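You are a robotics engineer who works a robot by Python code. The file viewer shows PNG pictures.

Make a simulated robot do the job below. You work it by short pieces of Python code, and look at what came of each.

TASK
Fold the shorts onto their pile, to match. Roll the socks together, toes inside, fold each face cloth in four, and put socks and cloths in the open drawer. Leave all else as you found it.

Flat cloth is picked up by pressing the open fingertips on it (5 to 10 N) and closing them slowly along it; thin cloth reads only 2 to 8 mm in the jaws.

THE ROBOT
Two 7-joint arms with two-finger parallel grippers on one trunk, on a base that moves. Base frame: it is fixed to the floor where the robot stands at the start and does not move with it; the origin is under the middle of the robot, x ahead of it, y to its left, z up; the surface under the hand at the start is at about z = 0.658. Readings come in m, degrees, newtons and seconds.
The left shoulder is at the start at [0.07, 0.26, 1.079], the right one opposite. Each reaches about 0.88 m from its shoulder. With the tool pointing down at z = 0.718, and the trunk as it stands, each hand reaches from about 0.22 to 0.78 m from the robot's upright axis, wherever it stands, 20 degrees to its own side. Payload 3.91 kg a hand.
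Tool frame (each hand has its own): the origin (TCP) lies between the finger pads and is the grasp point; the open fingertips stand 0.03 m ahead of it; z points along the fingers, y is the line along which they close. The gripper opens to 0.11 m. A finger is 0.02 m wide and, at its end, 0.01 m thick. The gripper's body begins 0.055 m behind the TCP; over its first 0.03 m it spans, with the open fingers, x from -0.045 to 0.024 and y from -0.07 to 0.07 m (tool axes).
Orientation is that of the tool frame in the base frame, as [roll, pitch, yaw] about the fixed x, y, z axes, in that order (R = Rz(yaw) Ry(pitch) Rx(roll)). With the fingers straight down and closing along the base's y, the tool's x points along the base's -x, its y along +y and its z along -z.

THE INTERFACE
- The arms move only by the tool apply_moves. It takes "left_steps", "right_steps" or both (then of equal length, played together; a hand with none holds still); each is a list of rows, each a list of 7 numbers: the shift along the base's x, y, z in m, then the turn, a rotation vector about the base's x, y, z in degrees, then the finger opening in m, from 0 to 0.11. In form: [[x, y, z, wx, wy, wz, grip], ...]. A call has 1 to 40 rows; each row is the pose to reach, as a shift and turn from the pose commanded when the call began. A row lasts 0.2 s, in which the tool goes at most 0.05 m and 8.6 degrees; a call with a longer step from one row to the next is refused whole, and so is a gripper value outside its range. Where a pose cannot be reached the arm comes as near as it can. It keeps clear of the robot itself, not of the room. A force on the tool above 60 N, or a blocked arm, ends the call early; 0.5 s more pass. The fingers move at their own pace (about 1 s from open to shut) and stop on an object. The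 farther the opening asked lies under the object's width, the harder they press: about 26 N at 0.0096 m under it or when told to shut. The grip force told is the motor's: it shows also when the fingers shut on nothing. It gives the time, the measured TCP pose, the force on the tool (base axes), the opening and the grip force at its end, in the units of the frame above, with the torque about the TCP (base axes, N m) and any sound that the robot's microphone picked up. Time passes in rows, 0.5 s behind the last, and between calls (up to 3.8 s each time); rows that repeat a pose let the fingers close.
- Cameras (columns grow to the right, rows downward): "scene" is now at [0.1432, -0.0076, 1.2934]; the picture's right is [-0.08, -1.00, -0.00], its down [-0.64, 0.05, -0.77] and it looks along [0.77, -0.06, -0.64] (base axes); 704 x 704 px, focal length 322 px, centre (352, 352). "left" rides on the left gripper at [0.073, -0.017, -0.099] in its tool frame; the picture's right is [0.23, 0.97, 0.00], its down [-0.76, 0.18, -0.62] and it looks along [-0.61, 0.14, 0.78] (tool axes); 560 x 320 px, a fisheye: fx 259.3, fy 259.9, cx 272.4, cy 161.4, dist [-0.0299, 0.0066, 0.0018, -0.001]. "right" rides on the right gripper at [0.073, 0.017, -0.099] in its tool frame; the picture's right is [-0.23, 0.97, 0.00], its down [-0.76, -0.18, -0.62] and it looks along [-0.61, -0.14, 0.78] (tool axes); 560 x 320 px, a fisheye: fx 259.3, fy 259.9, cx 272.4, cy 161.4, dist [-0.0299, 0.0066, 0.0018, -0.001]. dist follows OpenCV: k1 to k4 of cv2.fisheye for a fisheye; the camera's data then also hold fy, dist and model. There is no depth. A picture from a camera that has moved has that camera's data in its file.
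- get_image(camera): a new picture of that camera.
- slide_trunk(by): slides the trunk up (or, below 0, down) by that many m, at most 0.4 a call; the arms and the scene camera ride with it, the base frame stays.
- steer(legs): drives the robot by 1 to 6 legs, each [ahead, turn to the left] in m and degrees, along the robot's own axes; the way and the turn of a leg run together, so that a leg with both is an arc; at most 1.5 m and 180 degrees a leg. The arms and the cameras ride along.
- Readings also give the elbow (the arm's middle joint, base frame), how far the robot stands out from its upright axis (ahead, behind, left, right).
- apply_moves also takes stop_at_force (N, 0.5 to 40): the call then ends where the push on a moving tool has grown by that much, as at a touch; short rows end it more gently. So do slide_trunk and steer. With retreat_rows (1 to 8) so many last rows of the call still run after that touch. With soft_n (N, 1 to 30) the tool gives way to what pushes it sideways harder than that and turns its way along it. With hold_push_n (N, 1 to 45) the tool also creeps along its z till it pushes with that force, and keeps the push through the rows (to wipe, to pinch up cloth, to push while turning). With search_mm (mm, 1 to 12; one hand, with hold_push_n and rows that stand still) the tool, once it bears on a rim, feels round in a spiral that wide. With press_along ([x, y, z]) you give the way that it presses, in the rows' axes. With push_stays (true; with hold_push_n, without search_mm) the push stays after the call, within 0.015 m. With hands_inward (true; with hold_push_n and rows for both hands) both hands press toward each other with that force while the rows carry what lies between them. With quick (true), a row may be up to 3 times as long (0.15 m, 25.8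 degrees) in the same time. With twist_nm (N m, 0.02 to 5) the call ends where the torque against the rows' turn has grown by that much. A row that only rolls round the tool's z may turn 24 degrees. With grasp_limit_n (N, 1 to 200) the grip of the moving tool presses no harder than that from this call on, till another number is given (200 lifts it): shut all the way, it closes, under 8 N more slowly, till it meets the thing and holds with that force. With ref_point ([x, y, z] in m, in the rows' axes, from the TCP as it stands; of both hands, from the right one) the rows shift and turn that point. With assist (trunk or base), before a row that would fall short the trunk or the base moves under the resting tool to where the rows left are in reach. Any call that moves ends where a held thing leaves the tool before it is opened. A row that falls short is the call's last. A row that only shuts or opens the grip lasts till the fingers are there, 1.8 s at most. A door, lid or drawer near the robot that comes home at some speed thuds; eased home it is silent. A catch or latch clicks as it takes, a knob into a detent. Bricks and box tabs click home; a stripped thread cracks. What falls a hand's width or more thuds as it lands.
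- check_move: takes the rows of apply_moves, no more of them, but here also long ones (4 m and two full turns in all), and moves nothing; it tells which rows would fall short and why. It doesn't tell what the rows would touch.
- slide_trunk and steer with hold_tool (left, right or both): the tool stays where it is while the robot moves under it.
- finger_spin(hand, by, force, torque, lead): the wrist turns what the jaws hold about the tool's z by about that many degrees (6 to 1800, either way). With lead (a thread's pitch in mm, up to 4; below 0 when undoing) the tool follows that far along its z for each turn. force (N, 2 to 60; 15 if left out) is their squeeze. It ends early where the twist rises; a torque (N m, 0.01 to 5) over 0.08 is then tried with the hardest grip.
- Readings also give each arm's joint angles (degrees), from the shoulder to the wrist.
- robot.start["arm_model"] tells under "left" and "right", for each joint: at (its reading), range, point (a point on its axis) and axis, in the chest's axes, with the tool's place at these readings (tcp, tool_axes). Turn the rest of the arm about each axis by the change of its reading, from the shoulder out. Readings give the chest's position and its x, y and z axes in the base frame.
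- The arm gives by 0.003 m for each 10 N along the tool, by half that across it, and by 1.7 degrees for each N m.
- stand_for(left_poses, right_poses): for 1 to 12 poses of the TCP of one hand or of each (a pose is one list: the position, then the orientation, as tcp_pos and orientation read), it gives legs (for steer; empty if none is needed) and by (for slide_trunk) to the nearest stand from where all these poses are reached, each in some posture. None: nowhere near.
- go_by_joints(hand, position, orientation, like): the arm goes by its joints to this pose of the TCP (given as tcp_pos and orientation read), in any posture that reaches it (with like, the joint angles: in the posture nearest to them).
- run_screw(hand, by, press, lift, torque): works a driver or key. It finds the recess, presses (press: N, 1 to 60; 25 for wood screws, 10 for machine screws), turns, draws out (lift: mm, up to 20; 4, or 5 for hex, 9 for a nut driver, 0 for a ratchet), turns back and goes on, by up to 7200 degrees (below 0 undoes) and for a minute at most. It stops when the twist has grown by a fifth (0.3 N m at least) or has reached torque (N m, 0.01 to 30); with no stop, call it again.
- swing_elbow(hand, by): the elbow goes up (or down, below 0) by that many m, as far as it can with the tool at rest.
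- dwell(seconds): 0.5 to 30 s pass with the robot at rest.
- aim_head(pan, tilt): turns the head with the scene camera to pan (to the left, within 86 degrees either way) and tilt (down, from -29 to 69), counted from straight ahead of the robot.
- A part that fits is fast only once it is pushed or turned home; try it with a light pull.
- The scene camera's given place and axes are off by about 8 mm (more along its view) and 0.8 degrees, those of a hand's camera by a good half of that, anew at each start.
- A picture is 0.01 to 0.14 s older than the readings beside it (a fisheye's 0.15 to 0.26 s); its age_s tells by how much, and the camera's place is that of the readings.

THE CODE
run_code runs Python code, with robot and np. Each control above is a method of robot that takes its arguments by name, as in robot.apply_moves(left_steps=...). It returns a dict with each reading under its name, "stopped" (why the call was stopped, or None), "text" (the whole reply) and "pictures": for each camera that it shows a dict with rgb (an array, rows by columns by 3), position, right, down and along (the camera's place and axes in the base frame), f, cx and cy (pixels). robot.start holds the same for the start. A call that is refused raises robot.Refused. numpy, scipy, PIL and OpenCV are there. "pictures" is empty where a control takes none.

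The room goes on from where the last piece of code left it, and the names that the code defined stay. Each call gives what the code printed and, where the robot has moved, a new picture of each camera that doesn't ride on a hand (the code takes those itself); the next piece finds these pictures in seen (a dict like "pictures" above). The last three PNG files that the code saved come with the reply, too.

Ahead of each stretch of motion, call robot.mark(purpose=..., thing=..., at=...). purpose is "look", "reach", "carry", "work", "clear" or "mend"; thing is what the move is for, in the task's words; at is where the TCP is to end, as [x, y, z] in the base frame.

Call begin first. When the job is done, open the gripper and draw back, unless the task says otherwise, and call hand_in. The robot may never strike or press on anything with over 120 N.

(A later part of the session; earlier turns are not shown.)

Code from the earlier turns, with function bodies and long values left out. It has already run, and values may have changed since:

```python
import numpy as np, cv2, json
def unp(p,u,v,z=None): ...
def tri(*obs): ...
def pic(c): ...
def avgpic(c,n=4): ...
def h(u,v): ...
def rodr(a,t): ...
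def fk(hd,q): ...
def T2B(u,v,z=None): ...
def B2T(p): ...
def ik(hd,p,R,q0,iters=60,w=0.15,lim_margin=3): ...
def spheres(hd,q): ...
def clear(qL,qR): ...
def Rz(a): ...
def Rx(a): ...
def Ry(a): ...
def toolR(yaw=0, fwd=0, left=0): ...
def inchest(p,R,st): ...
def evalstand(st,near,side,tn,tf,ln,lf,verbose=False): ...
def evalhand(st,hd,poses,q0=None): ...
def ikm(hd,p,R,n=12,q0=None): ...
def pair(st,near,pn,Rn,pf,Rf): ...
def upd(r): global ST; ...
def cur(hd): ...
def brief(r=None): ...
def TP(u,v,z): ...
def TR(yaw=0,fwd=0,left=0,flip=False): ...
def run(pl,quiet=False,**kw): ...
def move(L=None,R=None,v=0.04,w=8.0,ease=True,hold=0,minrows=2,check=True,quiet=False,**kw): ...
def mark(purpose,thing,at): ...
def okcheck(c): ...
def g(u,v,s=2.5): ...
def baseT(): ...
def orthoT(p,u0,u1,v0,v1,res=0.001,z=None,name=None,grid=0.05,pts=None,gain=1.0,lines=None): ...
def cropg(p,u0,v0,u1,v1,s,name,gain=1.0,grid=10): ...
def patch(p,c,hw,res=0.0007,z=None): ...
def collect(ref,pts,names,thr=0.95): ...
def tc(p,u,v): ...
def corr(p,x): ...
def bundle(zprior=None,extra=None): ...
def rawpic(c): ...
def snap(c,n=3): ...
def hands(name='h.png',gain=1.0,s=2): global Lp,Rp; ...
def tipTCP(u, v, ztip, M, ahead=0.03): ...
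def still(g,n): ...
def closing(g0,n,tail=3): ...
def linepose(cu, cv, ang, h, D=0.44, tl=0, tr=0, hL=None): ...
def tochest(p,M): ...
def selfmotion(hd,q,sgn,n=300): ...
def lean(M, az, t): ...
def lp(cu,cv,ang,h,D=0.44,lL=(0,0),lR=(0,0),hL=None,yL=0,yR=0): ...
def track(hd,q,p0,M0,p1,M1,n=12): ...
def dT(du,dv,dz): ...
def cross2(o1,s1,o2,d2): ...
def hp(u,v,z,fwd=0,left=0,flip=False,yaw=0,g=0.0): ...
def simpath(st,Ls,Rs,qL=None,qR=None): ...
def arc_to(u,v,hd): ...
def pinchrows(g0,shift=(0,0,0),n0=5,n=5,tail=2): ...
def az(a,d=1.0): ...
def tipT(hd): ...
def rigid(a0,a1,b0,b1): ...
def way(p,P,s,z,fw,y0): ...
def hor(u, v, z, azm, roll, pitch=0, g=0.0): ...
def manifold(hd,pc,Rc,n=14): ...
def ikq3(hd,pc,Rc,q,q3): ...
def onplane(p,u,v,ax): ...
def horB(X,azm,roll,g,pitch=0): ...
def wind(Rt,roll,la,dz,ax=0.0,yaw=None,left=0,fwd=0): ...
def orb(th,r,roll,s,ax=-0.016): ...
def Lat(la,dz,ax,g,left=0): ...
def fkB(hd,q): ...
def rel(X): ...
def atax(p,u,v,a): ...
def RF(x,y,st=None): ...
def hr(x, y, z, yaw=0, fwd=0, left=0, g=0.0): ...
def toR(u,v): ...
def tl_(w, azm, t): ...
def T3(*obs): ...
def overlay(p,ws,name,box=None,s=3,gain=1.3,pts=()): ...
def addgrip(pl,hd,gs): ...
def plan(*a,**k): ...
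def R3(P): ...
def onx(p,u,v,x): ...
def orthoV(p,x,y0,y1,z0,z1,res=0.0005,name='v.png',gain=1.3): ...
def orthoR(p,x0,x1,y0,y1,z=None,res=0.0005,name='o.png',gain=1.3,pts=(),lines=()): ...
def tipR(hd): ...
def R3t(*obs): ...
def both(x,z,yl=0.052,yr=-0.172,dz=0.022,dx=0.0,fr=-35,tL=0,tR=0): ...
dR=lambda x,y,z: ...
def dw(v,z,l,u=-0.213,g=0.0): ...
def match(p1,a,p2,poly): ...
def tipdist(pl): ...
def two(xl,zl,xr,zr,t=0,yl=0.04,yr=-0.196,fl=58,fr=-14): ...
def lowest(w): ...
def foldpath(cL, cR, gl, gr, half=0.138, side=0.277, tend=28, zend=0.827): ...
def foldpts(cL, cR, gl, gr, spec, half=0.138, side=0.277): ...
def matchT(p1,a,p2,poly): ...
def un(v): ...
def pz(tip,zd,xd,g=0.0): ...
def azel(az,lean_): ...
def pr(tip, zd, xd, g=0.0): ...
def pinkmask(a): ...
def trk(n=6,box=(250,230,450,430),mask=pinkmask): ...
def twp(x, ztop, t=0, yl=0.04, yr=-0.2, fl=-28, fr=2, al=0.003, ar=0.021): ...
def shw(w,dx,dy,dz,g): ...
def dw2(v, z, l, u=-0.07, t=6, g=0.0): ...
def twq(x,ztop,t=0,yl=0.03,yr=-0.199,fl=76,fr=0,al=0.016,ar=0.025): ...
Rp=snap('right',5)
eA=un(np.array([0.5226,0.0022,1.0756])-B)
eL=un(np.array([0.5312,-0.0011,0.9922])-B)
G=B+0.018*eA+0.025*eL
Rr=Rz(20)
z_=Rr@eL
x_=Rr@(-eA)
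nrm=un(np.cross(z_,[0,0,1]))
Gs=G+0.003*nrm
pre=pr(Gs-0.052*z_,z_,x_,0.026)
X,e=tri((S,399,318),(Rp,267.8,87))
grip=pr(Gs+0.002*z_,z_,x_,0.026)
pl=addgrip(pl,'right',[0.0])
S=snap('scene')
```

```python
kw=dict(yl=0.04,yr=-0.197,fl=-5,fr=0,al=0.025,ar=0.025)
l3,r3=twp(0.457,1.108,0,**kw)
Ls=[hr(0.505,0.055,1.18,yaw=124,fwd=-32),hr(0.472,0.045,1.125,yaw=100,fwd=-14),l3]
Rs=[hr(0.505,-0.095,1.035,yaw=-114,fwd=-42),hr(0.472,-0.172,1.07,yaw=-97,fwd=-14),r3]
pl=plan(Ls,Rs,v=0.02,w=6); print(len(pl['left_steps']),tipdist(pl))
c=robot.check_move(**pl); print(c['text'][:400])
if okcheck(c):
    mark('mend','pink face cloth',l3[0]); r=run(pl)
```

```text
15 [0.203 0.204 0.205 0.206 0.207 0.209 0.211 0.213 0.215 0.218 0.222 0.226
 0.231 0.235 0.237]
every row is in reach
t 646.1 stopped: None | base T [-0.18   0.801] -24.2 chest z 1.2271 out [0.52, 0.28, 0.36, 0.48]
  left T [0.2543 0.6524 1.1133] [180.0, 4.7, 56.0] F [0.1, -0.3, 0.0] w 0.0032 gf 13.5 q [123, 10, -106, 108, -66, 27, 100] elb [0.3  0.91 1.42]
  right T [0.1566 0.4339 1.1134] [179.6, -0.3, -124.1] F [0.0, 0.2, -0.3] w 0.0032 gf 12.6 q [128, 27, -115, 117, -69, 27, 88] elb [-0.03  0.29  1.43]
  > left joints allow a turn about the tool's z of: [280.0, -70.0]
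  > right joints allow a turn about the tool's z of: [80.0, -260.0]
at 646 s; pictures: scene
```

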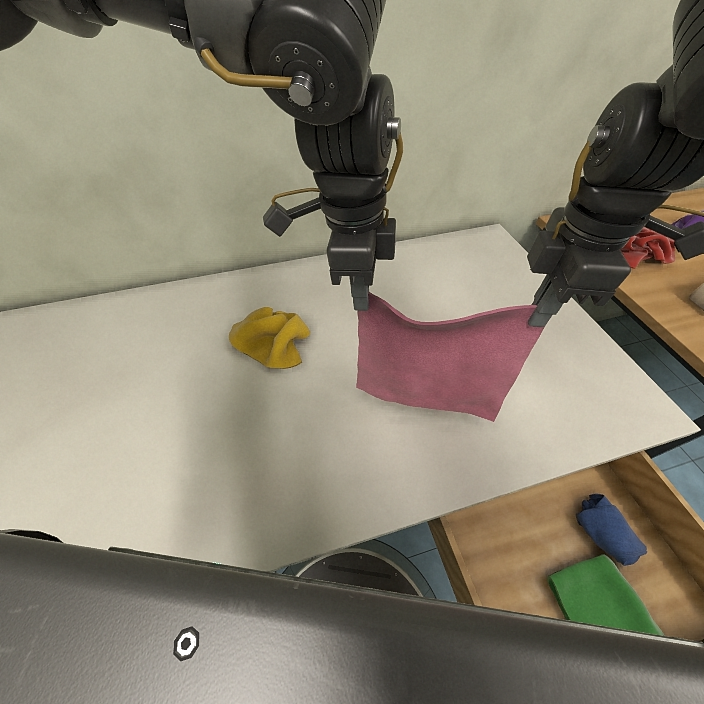

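```python
S=snap('scene'); hands(gain=1.2)
orthoV(S,0.457,-0.26,0.10,0.80,1.16,0.0004)
cropg(S,335,270,565,430,5,'s.png',1.3)
```

```text
at 649 s; pictures: h.png, v.png, s.png
```

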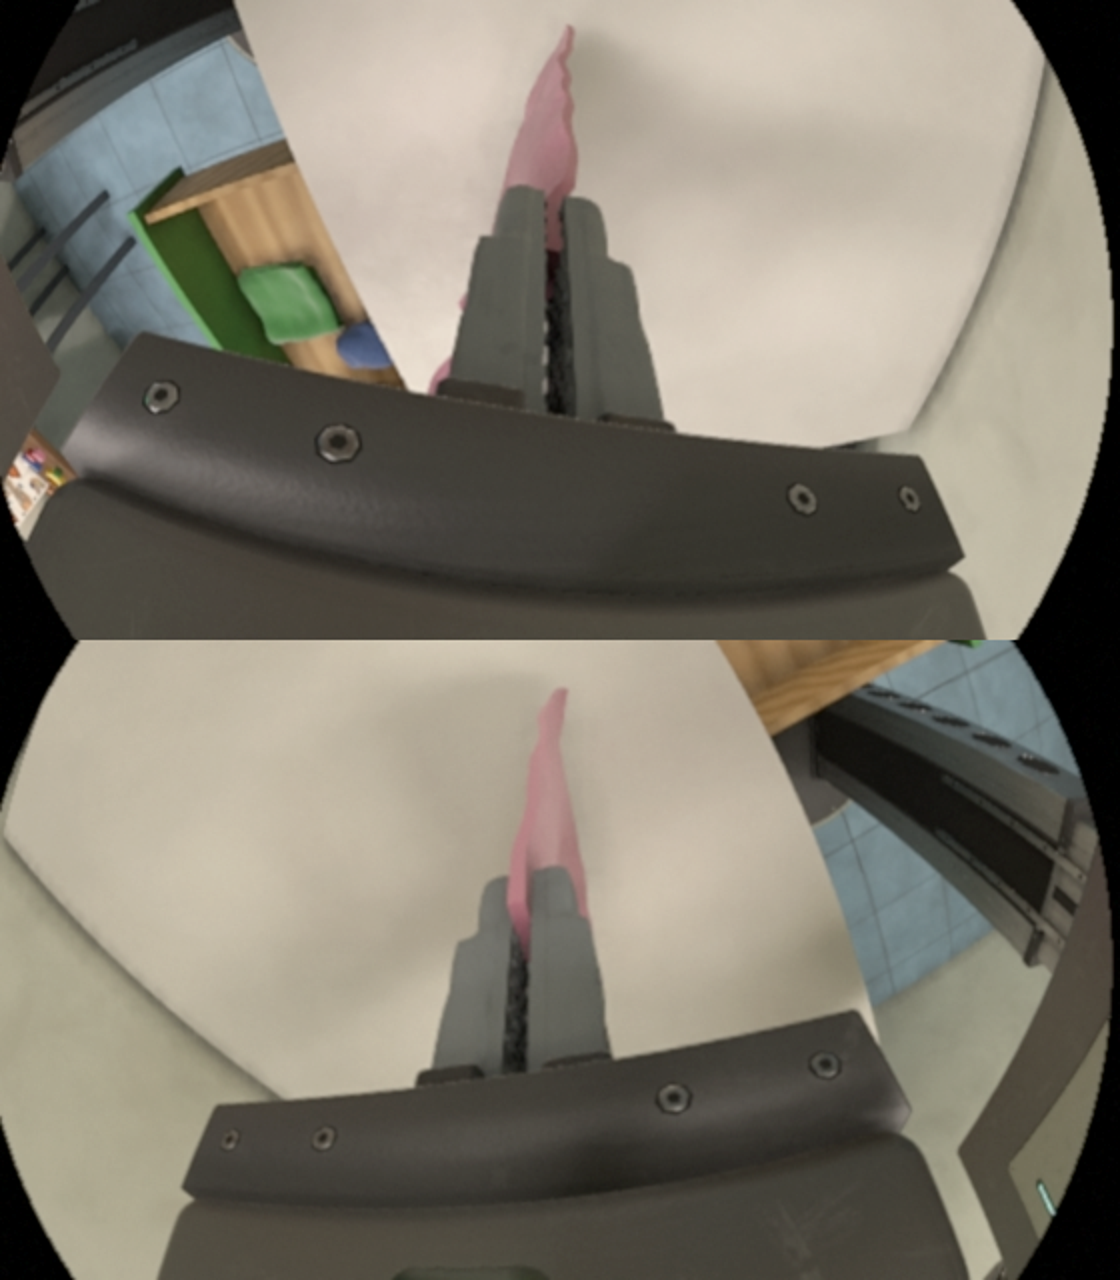

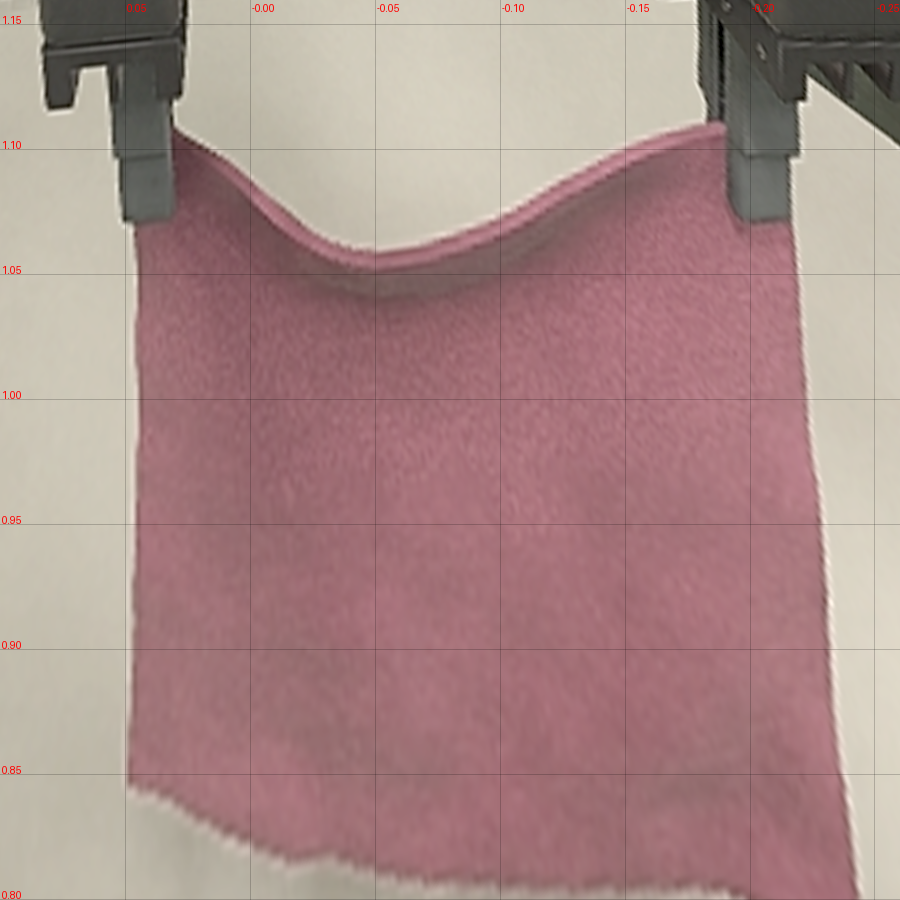

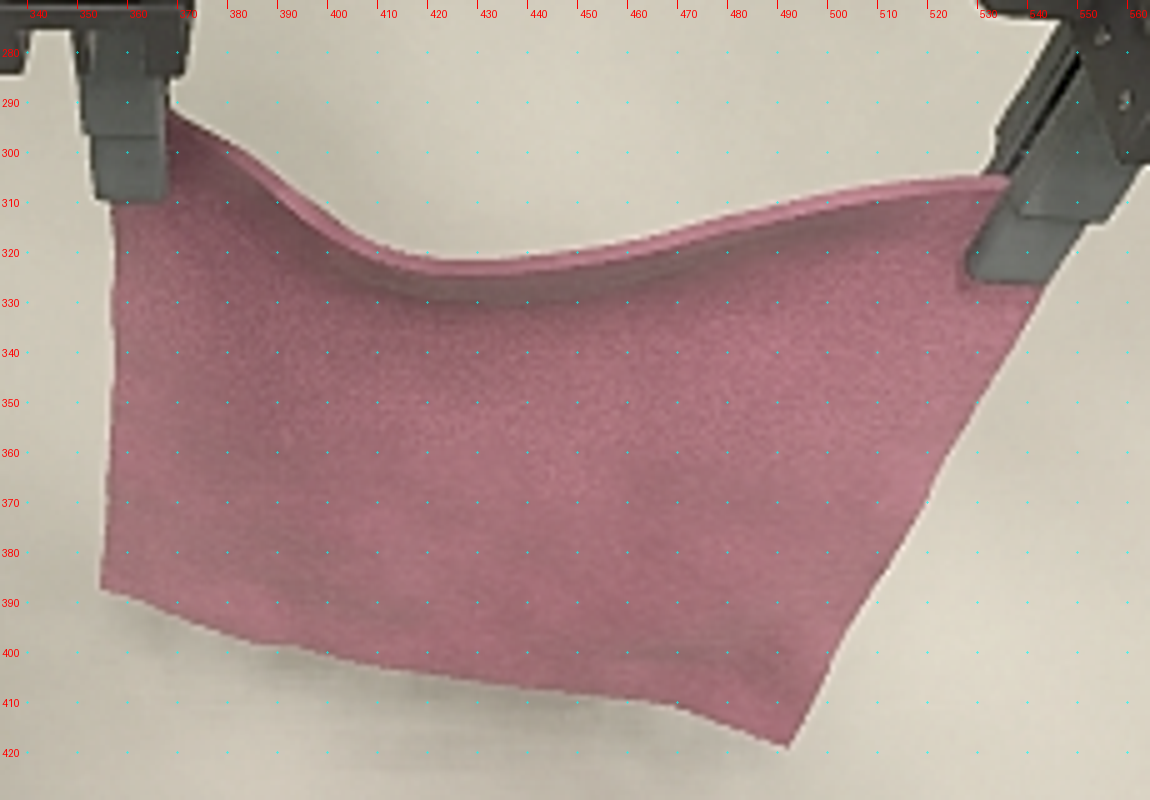

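```python
kw=dict(yl=0.046,yr=-0.206,fl=-7,fr=0,al=0.028,ar=0.027)
W=[twp(*a,**kw) for a in [(0.460,1.096,0),(0.489,1.071,-2),(0.54,1.04,-3),(0.595,0.995,-3),(0.632,0.955,0)]]
W[0]=twp(0.460,1.098,0,**{**kw,'yl':0.044,'yr':-0.204})
pl=plan([w[0] for w in W],[w[1] for w in W],v=0.02); print(len(pl['left_steps']),tipdist(pl))
c=robot.check_move(**pl); print(c['text'][:400])
if okcheck(c):
    mark('work','pink face cloth',W[-1][0][0]); r=run(pl)
    S=snap('scene'); orthoR(S,0.38,0.72,-0.28,0.12,z=0.803,res=0.0004)
```

```text
14 [0.243 0.252 0.252 0.252 0.253 0.252 0.252 0.252 0.252 0.252 0.252 0.252
 0.252 0.252]
every row is in reach
t 652.6 stopped: None | base T [-0.18   0.801] -24.2 chest z 1.2278 out [0.69, 0.28, 0.33, 0.41]
  left T [0.4178 0.5875 0.9572] [-179.9, 7.1, 55.8] F [-0.4, -0.7, 0.1] w 0.0032 gf 13.8 q [102, -2, -126, 60, -56, 31, 68] elb [0.31 0.82 1.29]
  right T [0.3119 0.3544 0.9572] [-179.8, 0.3, -124.4] F [-0.1, 0.9, -0.4] w 0.0032 gf 12.4 q [104, 14, -126, 70, -63, 24, 58] elb [0.08 0.32 1.3 ]
  > left joints allow a turn about the tool's z of: [260.0, -120.0]
  > right joints allow a turn about the tool's z of: [120.0, -240.0]
at 653 s; pictures: scene, o.png
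```

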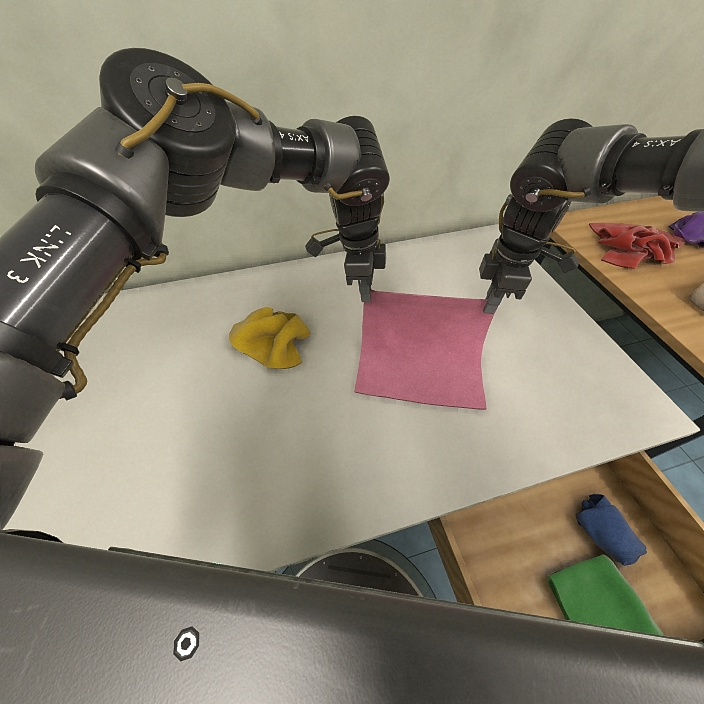

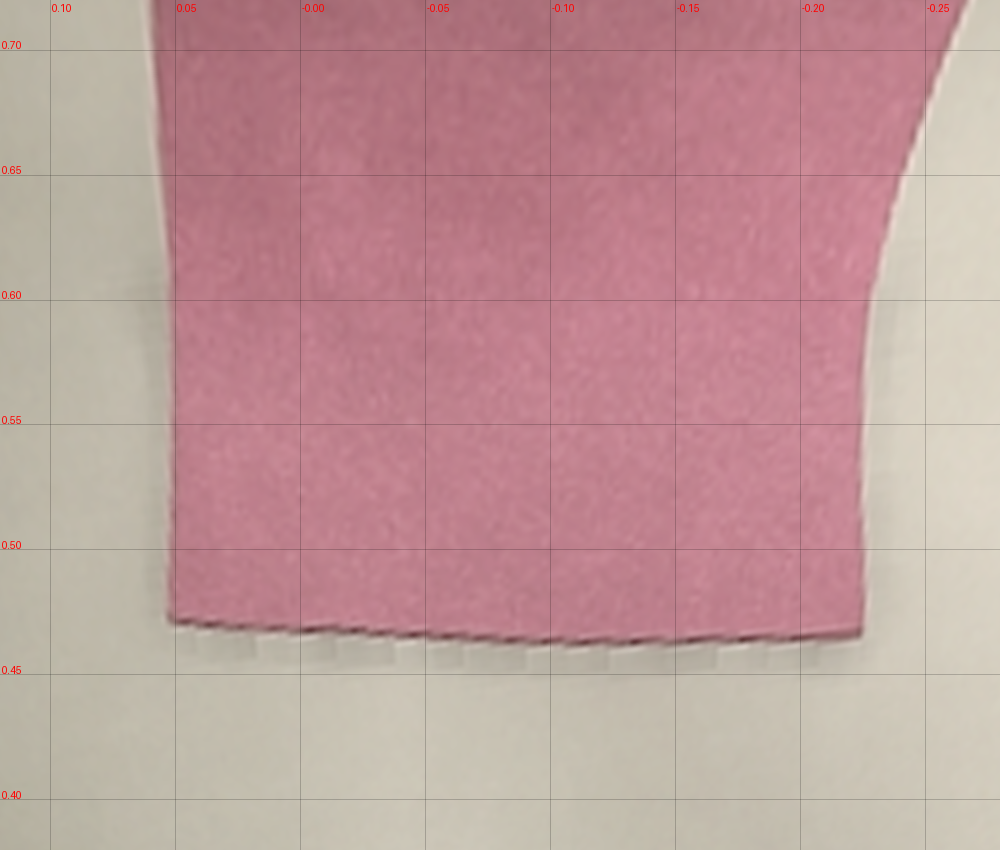

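```python
cL,cR=(0.471,0.0525),(0.465,-0.2245)
gl=(0.028,0.009,90,-7,-7); gr=(0.027,0.016,-90,0,0)
Ls,Rs=foldpts(cL,cR,gl,gr,[(72,.90,2),(75,.77,4),(95,.72,10),(122,.74,18),(146,.78,24),('end',0.829,27)])
pl=plan(Ls,Rs,v=0.018); print(len(pl['left_steps']),tipdist(pl))
c=robot.check_move(**pl); print(c['text'][:400])
if okcheck(c):
    mark('work','pink face cloth',Ls[-1][0]); r=run(pl)
    S=snap('scene'); hands(gain=1.2); orthoR(S,0.40,0.70,-0.28,0.12,z=0.808,res=0.0004)
    print(tipR('left'),tipR('right'))
```

```text
13 [0.252 0.252 0.252 0.252 0.252 0.252 0.252 0.252 0.252 0.252 0.252 0.252
 0.252]
every row is in reach
t 656.1 stopped: None | base T [-0.18   0.801] -24.2 chest z 1.2259 out [0.52, 0.28, 0.34, 0.48]
  left T [0.2889 0.6415 0.8555] [152.8, 6.2, 51.5] F [0.0, -0.7, 0.1] w 0.0032 gf 13.7 q [94, 5, -124, 110, -54, -36, 98] elb [0.34 0.86 1.23]
  right T [0.1793 0.4112 0.8564] [-153.3, -0.3, -125.2] F [-0.1, 0.4, 0.1] w 0.0032 gf 12.1 q [93, 26, -125, 120, -60, -41, 91] elb [0.04 0.26 1.23]
  > left joints allow a turn about the tool's z of: [280.0, -80.0]
  > right joints allow a turn about the tool's z of: [80.0, -260.0]
[0.5061 0.0425 0.829 ] [ 0.5006 -0.209   0.8296]
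at 656 s; pictures: scene, h.png, o.png
```

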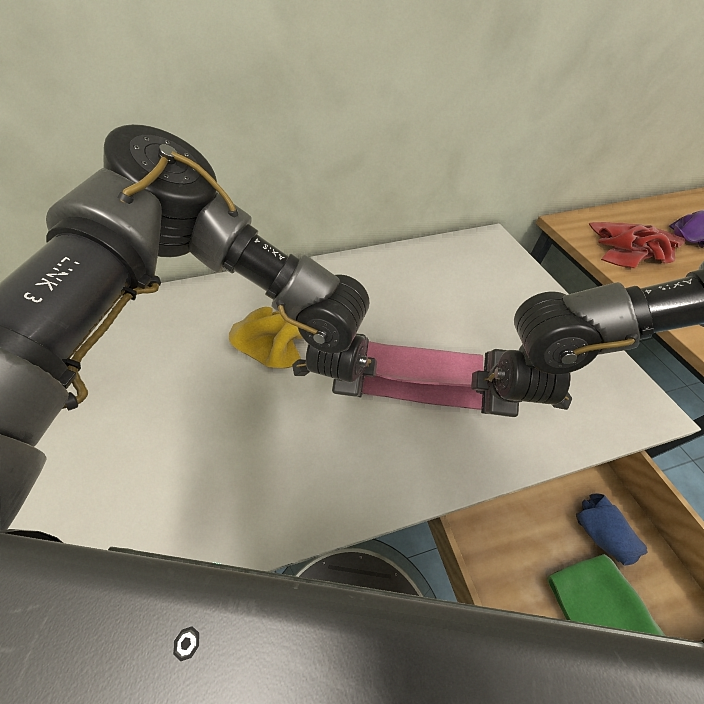

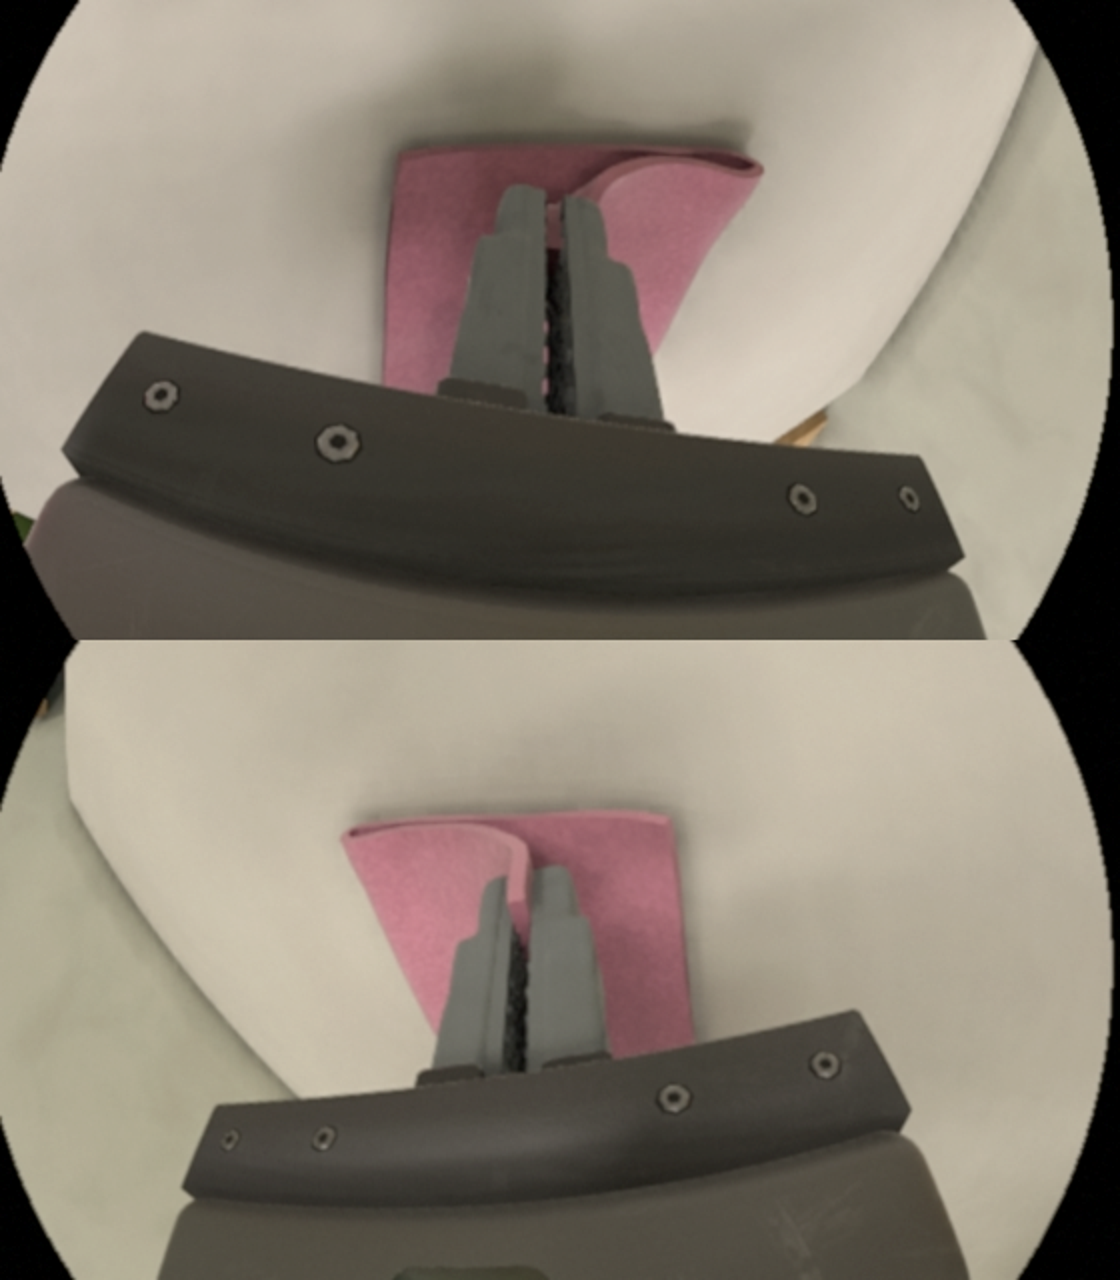

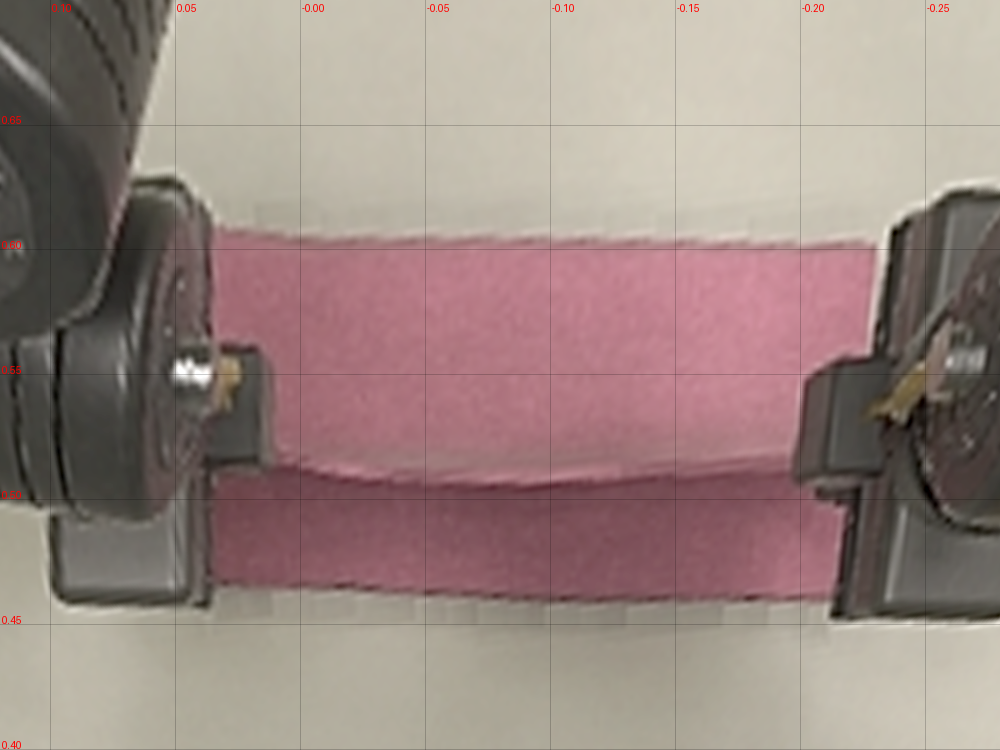

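```python
l0,r0=Ls[-1],Rs[-1]
mark('clear','pink face cloth',l0[0]+dR(-0.03,0.05,0.05))
pl=dict(left_steps=[[0,0,0,0,0,0,0.024]],right_steps=[[0,0,0,0,0,0,0.024]])
p2=plan([shw(l0,-0.018,0.008,0.0,0.024),shw(l0,-0.032,0.03,0.012,0.024),shw(l0,-0.035,0.055,0.055,0.024)],
        [shw(r0,-0.018,-0.008,0.0,0.024),shw(r0,-0.032,-0.03,0.012,0.024),shw(r0,-0.035,-0.05,0.055,0.024)],v=0.014)
for k in pl: pl[k]+= [r_[:6]+[0.024] for r_ in p2[k]]
print(len(pl['left_steps']),robot.check_move(**pl)['text'][:300])
r=run(pl)
S=snap('scene'); orthoR(S,0.40,0.70,-0.28,0.12,z=0.806,res=0.0004); hands(gain=1.2)
```

```text
10 every row is in reach
t 659.1 stopped: None | base T [-0.18   0.801] -24.2 chest z 1.2247 out [0.51, 0.28, 0.39, 0.54]
  left T [0.2807 0.7064 0.9102] [152.8, 6.1, 51.5] F [0.0, -0.3, -0.1] w 0.0241 gf 0.0 q [102, 11, -125, 127, -59, -37, 107] elb [0.35 0.9  1.28]
  right T [0.126  0.3796 0.9104] [-152.8, -0.1, -125.3] F [-0.1, 0.2, 0.0] w 0.0241 gf 0.1 q [99, 36, -122, 134, -68, -40, 96] elb [-0.02  0.22  1.26]
  > left joints allow a turn about the tool's z of: [280.0, -60.0]
  > right joints allow a turn about the tool's z of: [70.0, -260.0]
at 659 s; pictures: scene, o.png, h.png
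```

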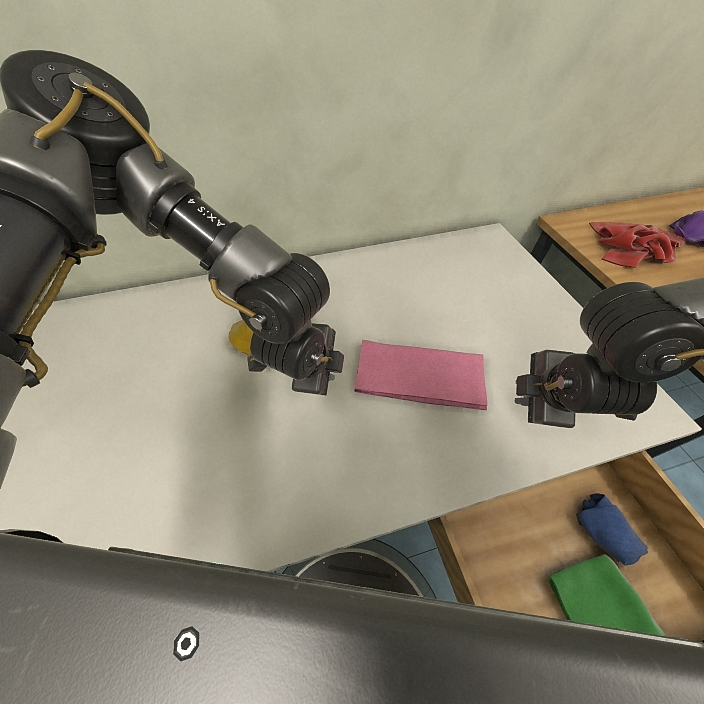

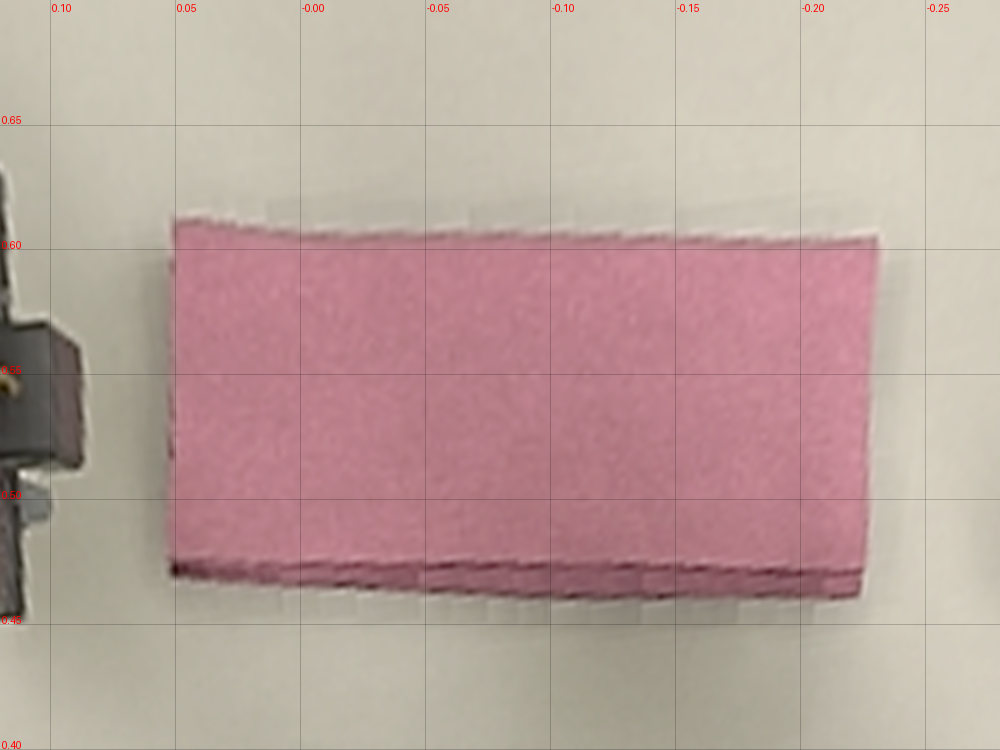

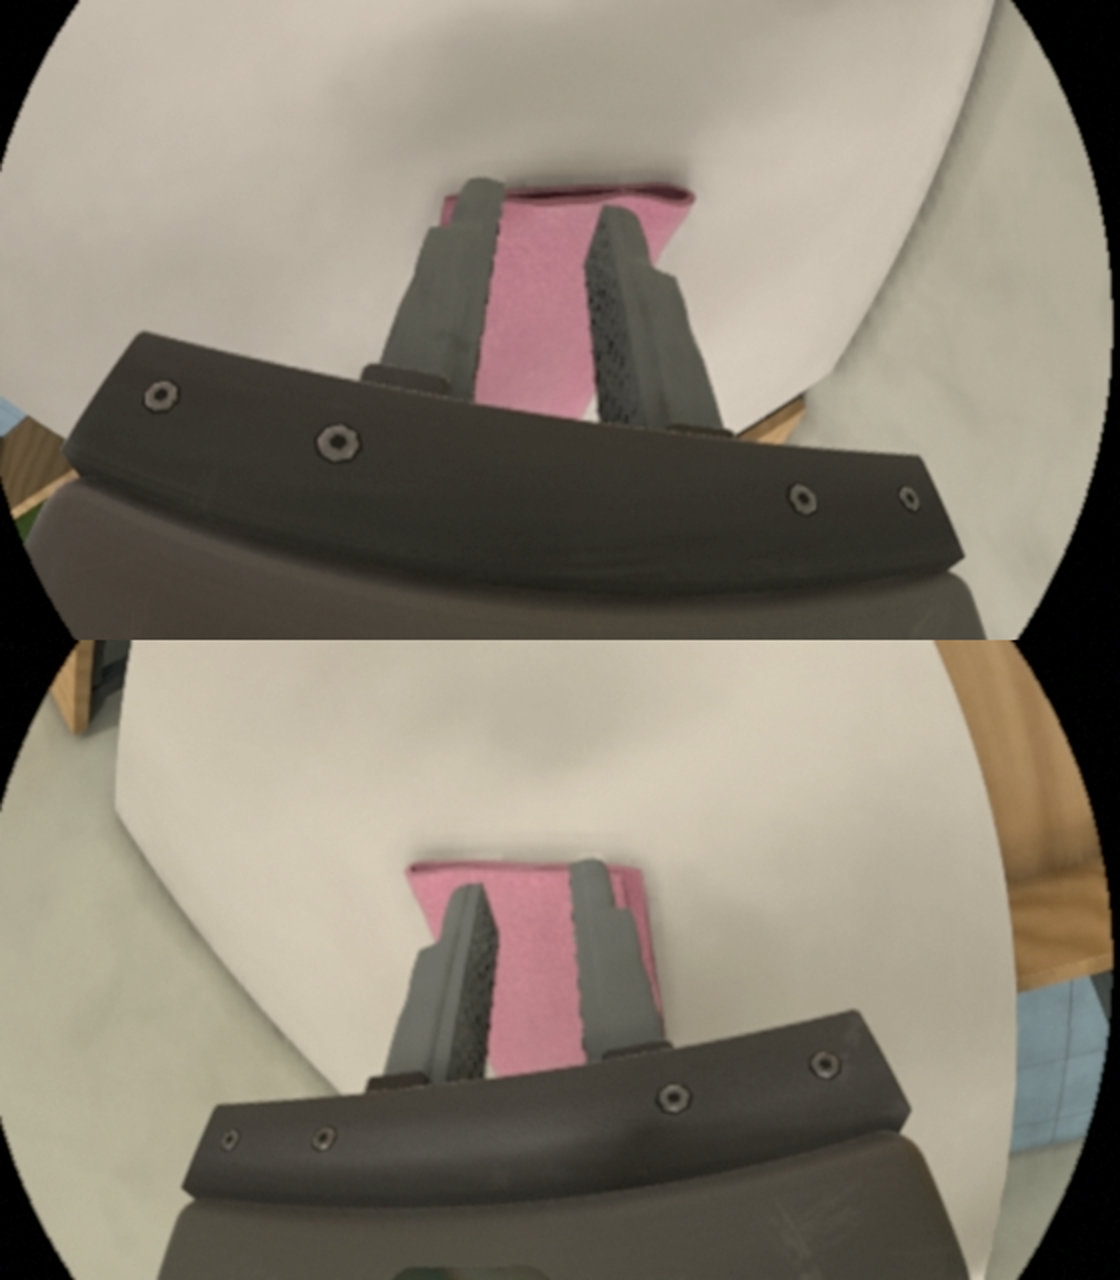

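```python
cx,cy=0.533,-0.087
Rs=[hr(0.50,-0.18,0.895,yaw=-48,left=12,g=0.05),hr(cx,cy,0.86,yaw=-4,g=0.076),hr(cx,cy,0.816,yaw=-1.2,g=0.076)]
Ls=[hr(0.48,0.14,0.915,yaw=86,fwd=-9,left=-18,g=0.024),hr(0.49,0.18,0.94,yaw=82,fwd=-12,left=-10,g=0.024),hr(0.49,0.185,0.945,yaw=81,fwd=-12,left=-9,g=0.024)]
mark('reach','pink face cloth',Rs[-1][0])
r=move(Ls,Rs,v=0.03)
S=snap('scene'); hands(gain=1.2); cropg(S,330,290,510,430,6,'s.png',1.3)
print(tipR('right'))
```

```text
t 662.5 stopped: None | base T [-0.18   0.801] -24.2 chest z 1.2275 out [0.64, 0.28, 0.54, 0.34]
  left T [0.3431 0.7773 0.9737] [170.9, 12.3, 45.1] F [0.1, -0.3, 0.0] w 0.0241 gf 0.0 q [110, 36, -120, 118, -52, 1, 71] elb [0.35 1.06 1.32]
  right T [0.2712 0.5035 0.8458] [180.0, 0.3, -35.6] F [0.1, 0.0, 0.0] w 0.0759 gf 0.1 q [93, 5, -123, 84, -58, 7, -9] elb [0.12 0.37 1.23]
  > left joints allow a turn about the tool's z of: [240.0, -100.0]
  > right joints allow a turn about the tool's z of: [190.0, -170.0]
[ 0.5329 -0.0867  0.8158]
at 663 s; pictures: scene, h.png, s.png
```

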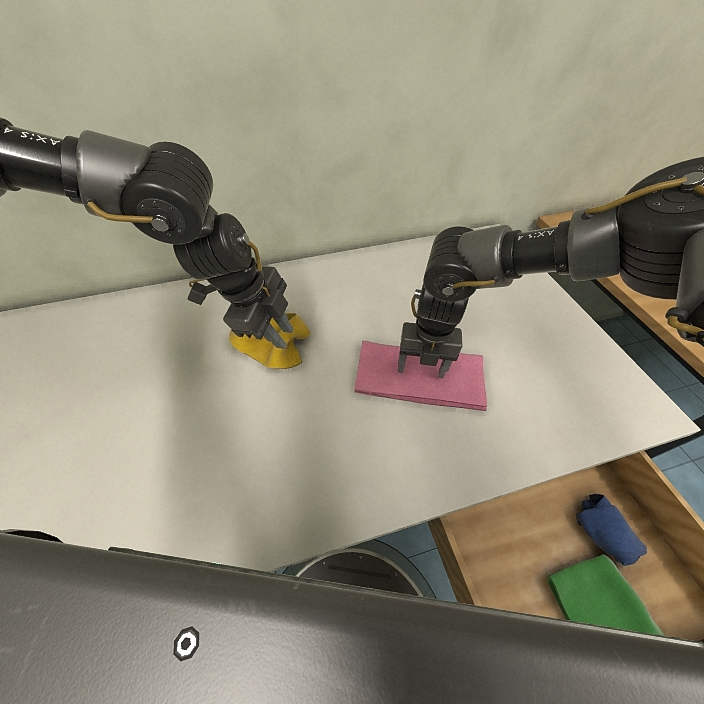

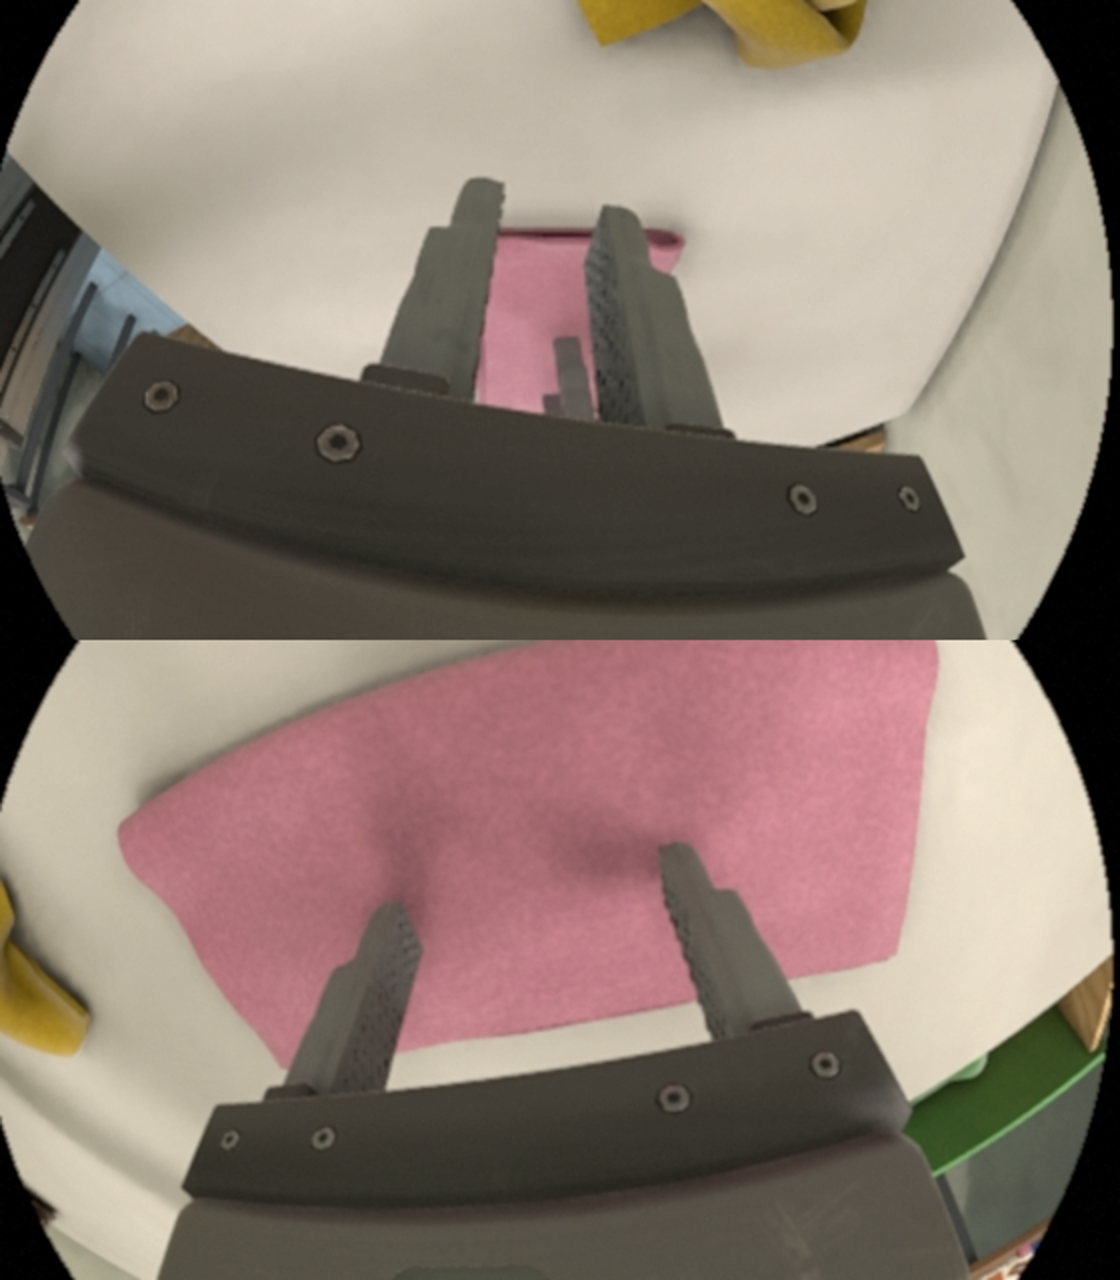

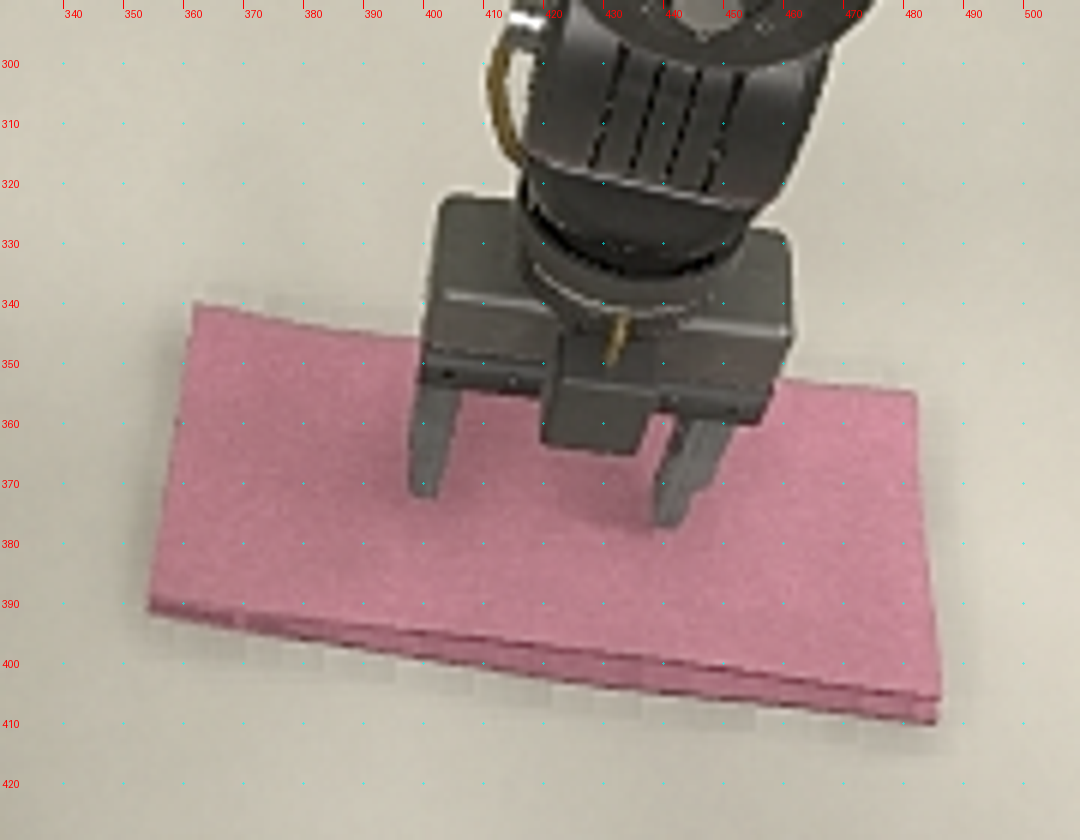

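```python
mark('work','pink face cloth',cur('right')[0])
rows=still(0.076,5)+[[0,0,0,0,0,0,float(g)] for g in np.linspace(0.076,0.03,9)[1:]]
r=run(dict(right_steps=rows),hold_push_n=6)
S=snap('scene'); hands(gain=1.2); cropg(S,350,320,490,430,8,'s.png',1.3)
print(tipR('right'))
```

```text
t 667.1 stopped: None | base T [-0.18   0.801] -24.2 chest z 1.2275 out [0.64, 0.28, 0.54, 0.34]
  left T [0.3422 0.7774 0.9741] [170.8, 12.2, 45.1] F [-0.1, -0.2, 0.1] w 0.0241 gf 0.1 q [110, 36, -120, 118, -52, 1, 71] elb [0.35 1.06 1.32]
  right T [0.2716 0.5035 0.8366] [-179.8, 0.3, -35.3] F [-1.5, 0.2, 6.5] w 0.0287 gf 0.7 q [92, 5, -123, 83, -57, 6, -10] elb [0.12 0.37 1.23]
  > right joints allow a turn about the tool's z of: [190.0, -170.0]
[ 0.5333 -0.0865  0.8066]
at 667 s; pictures: scene, h.png, s.png
```

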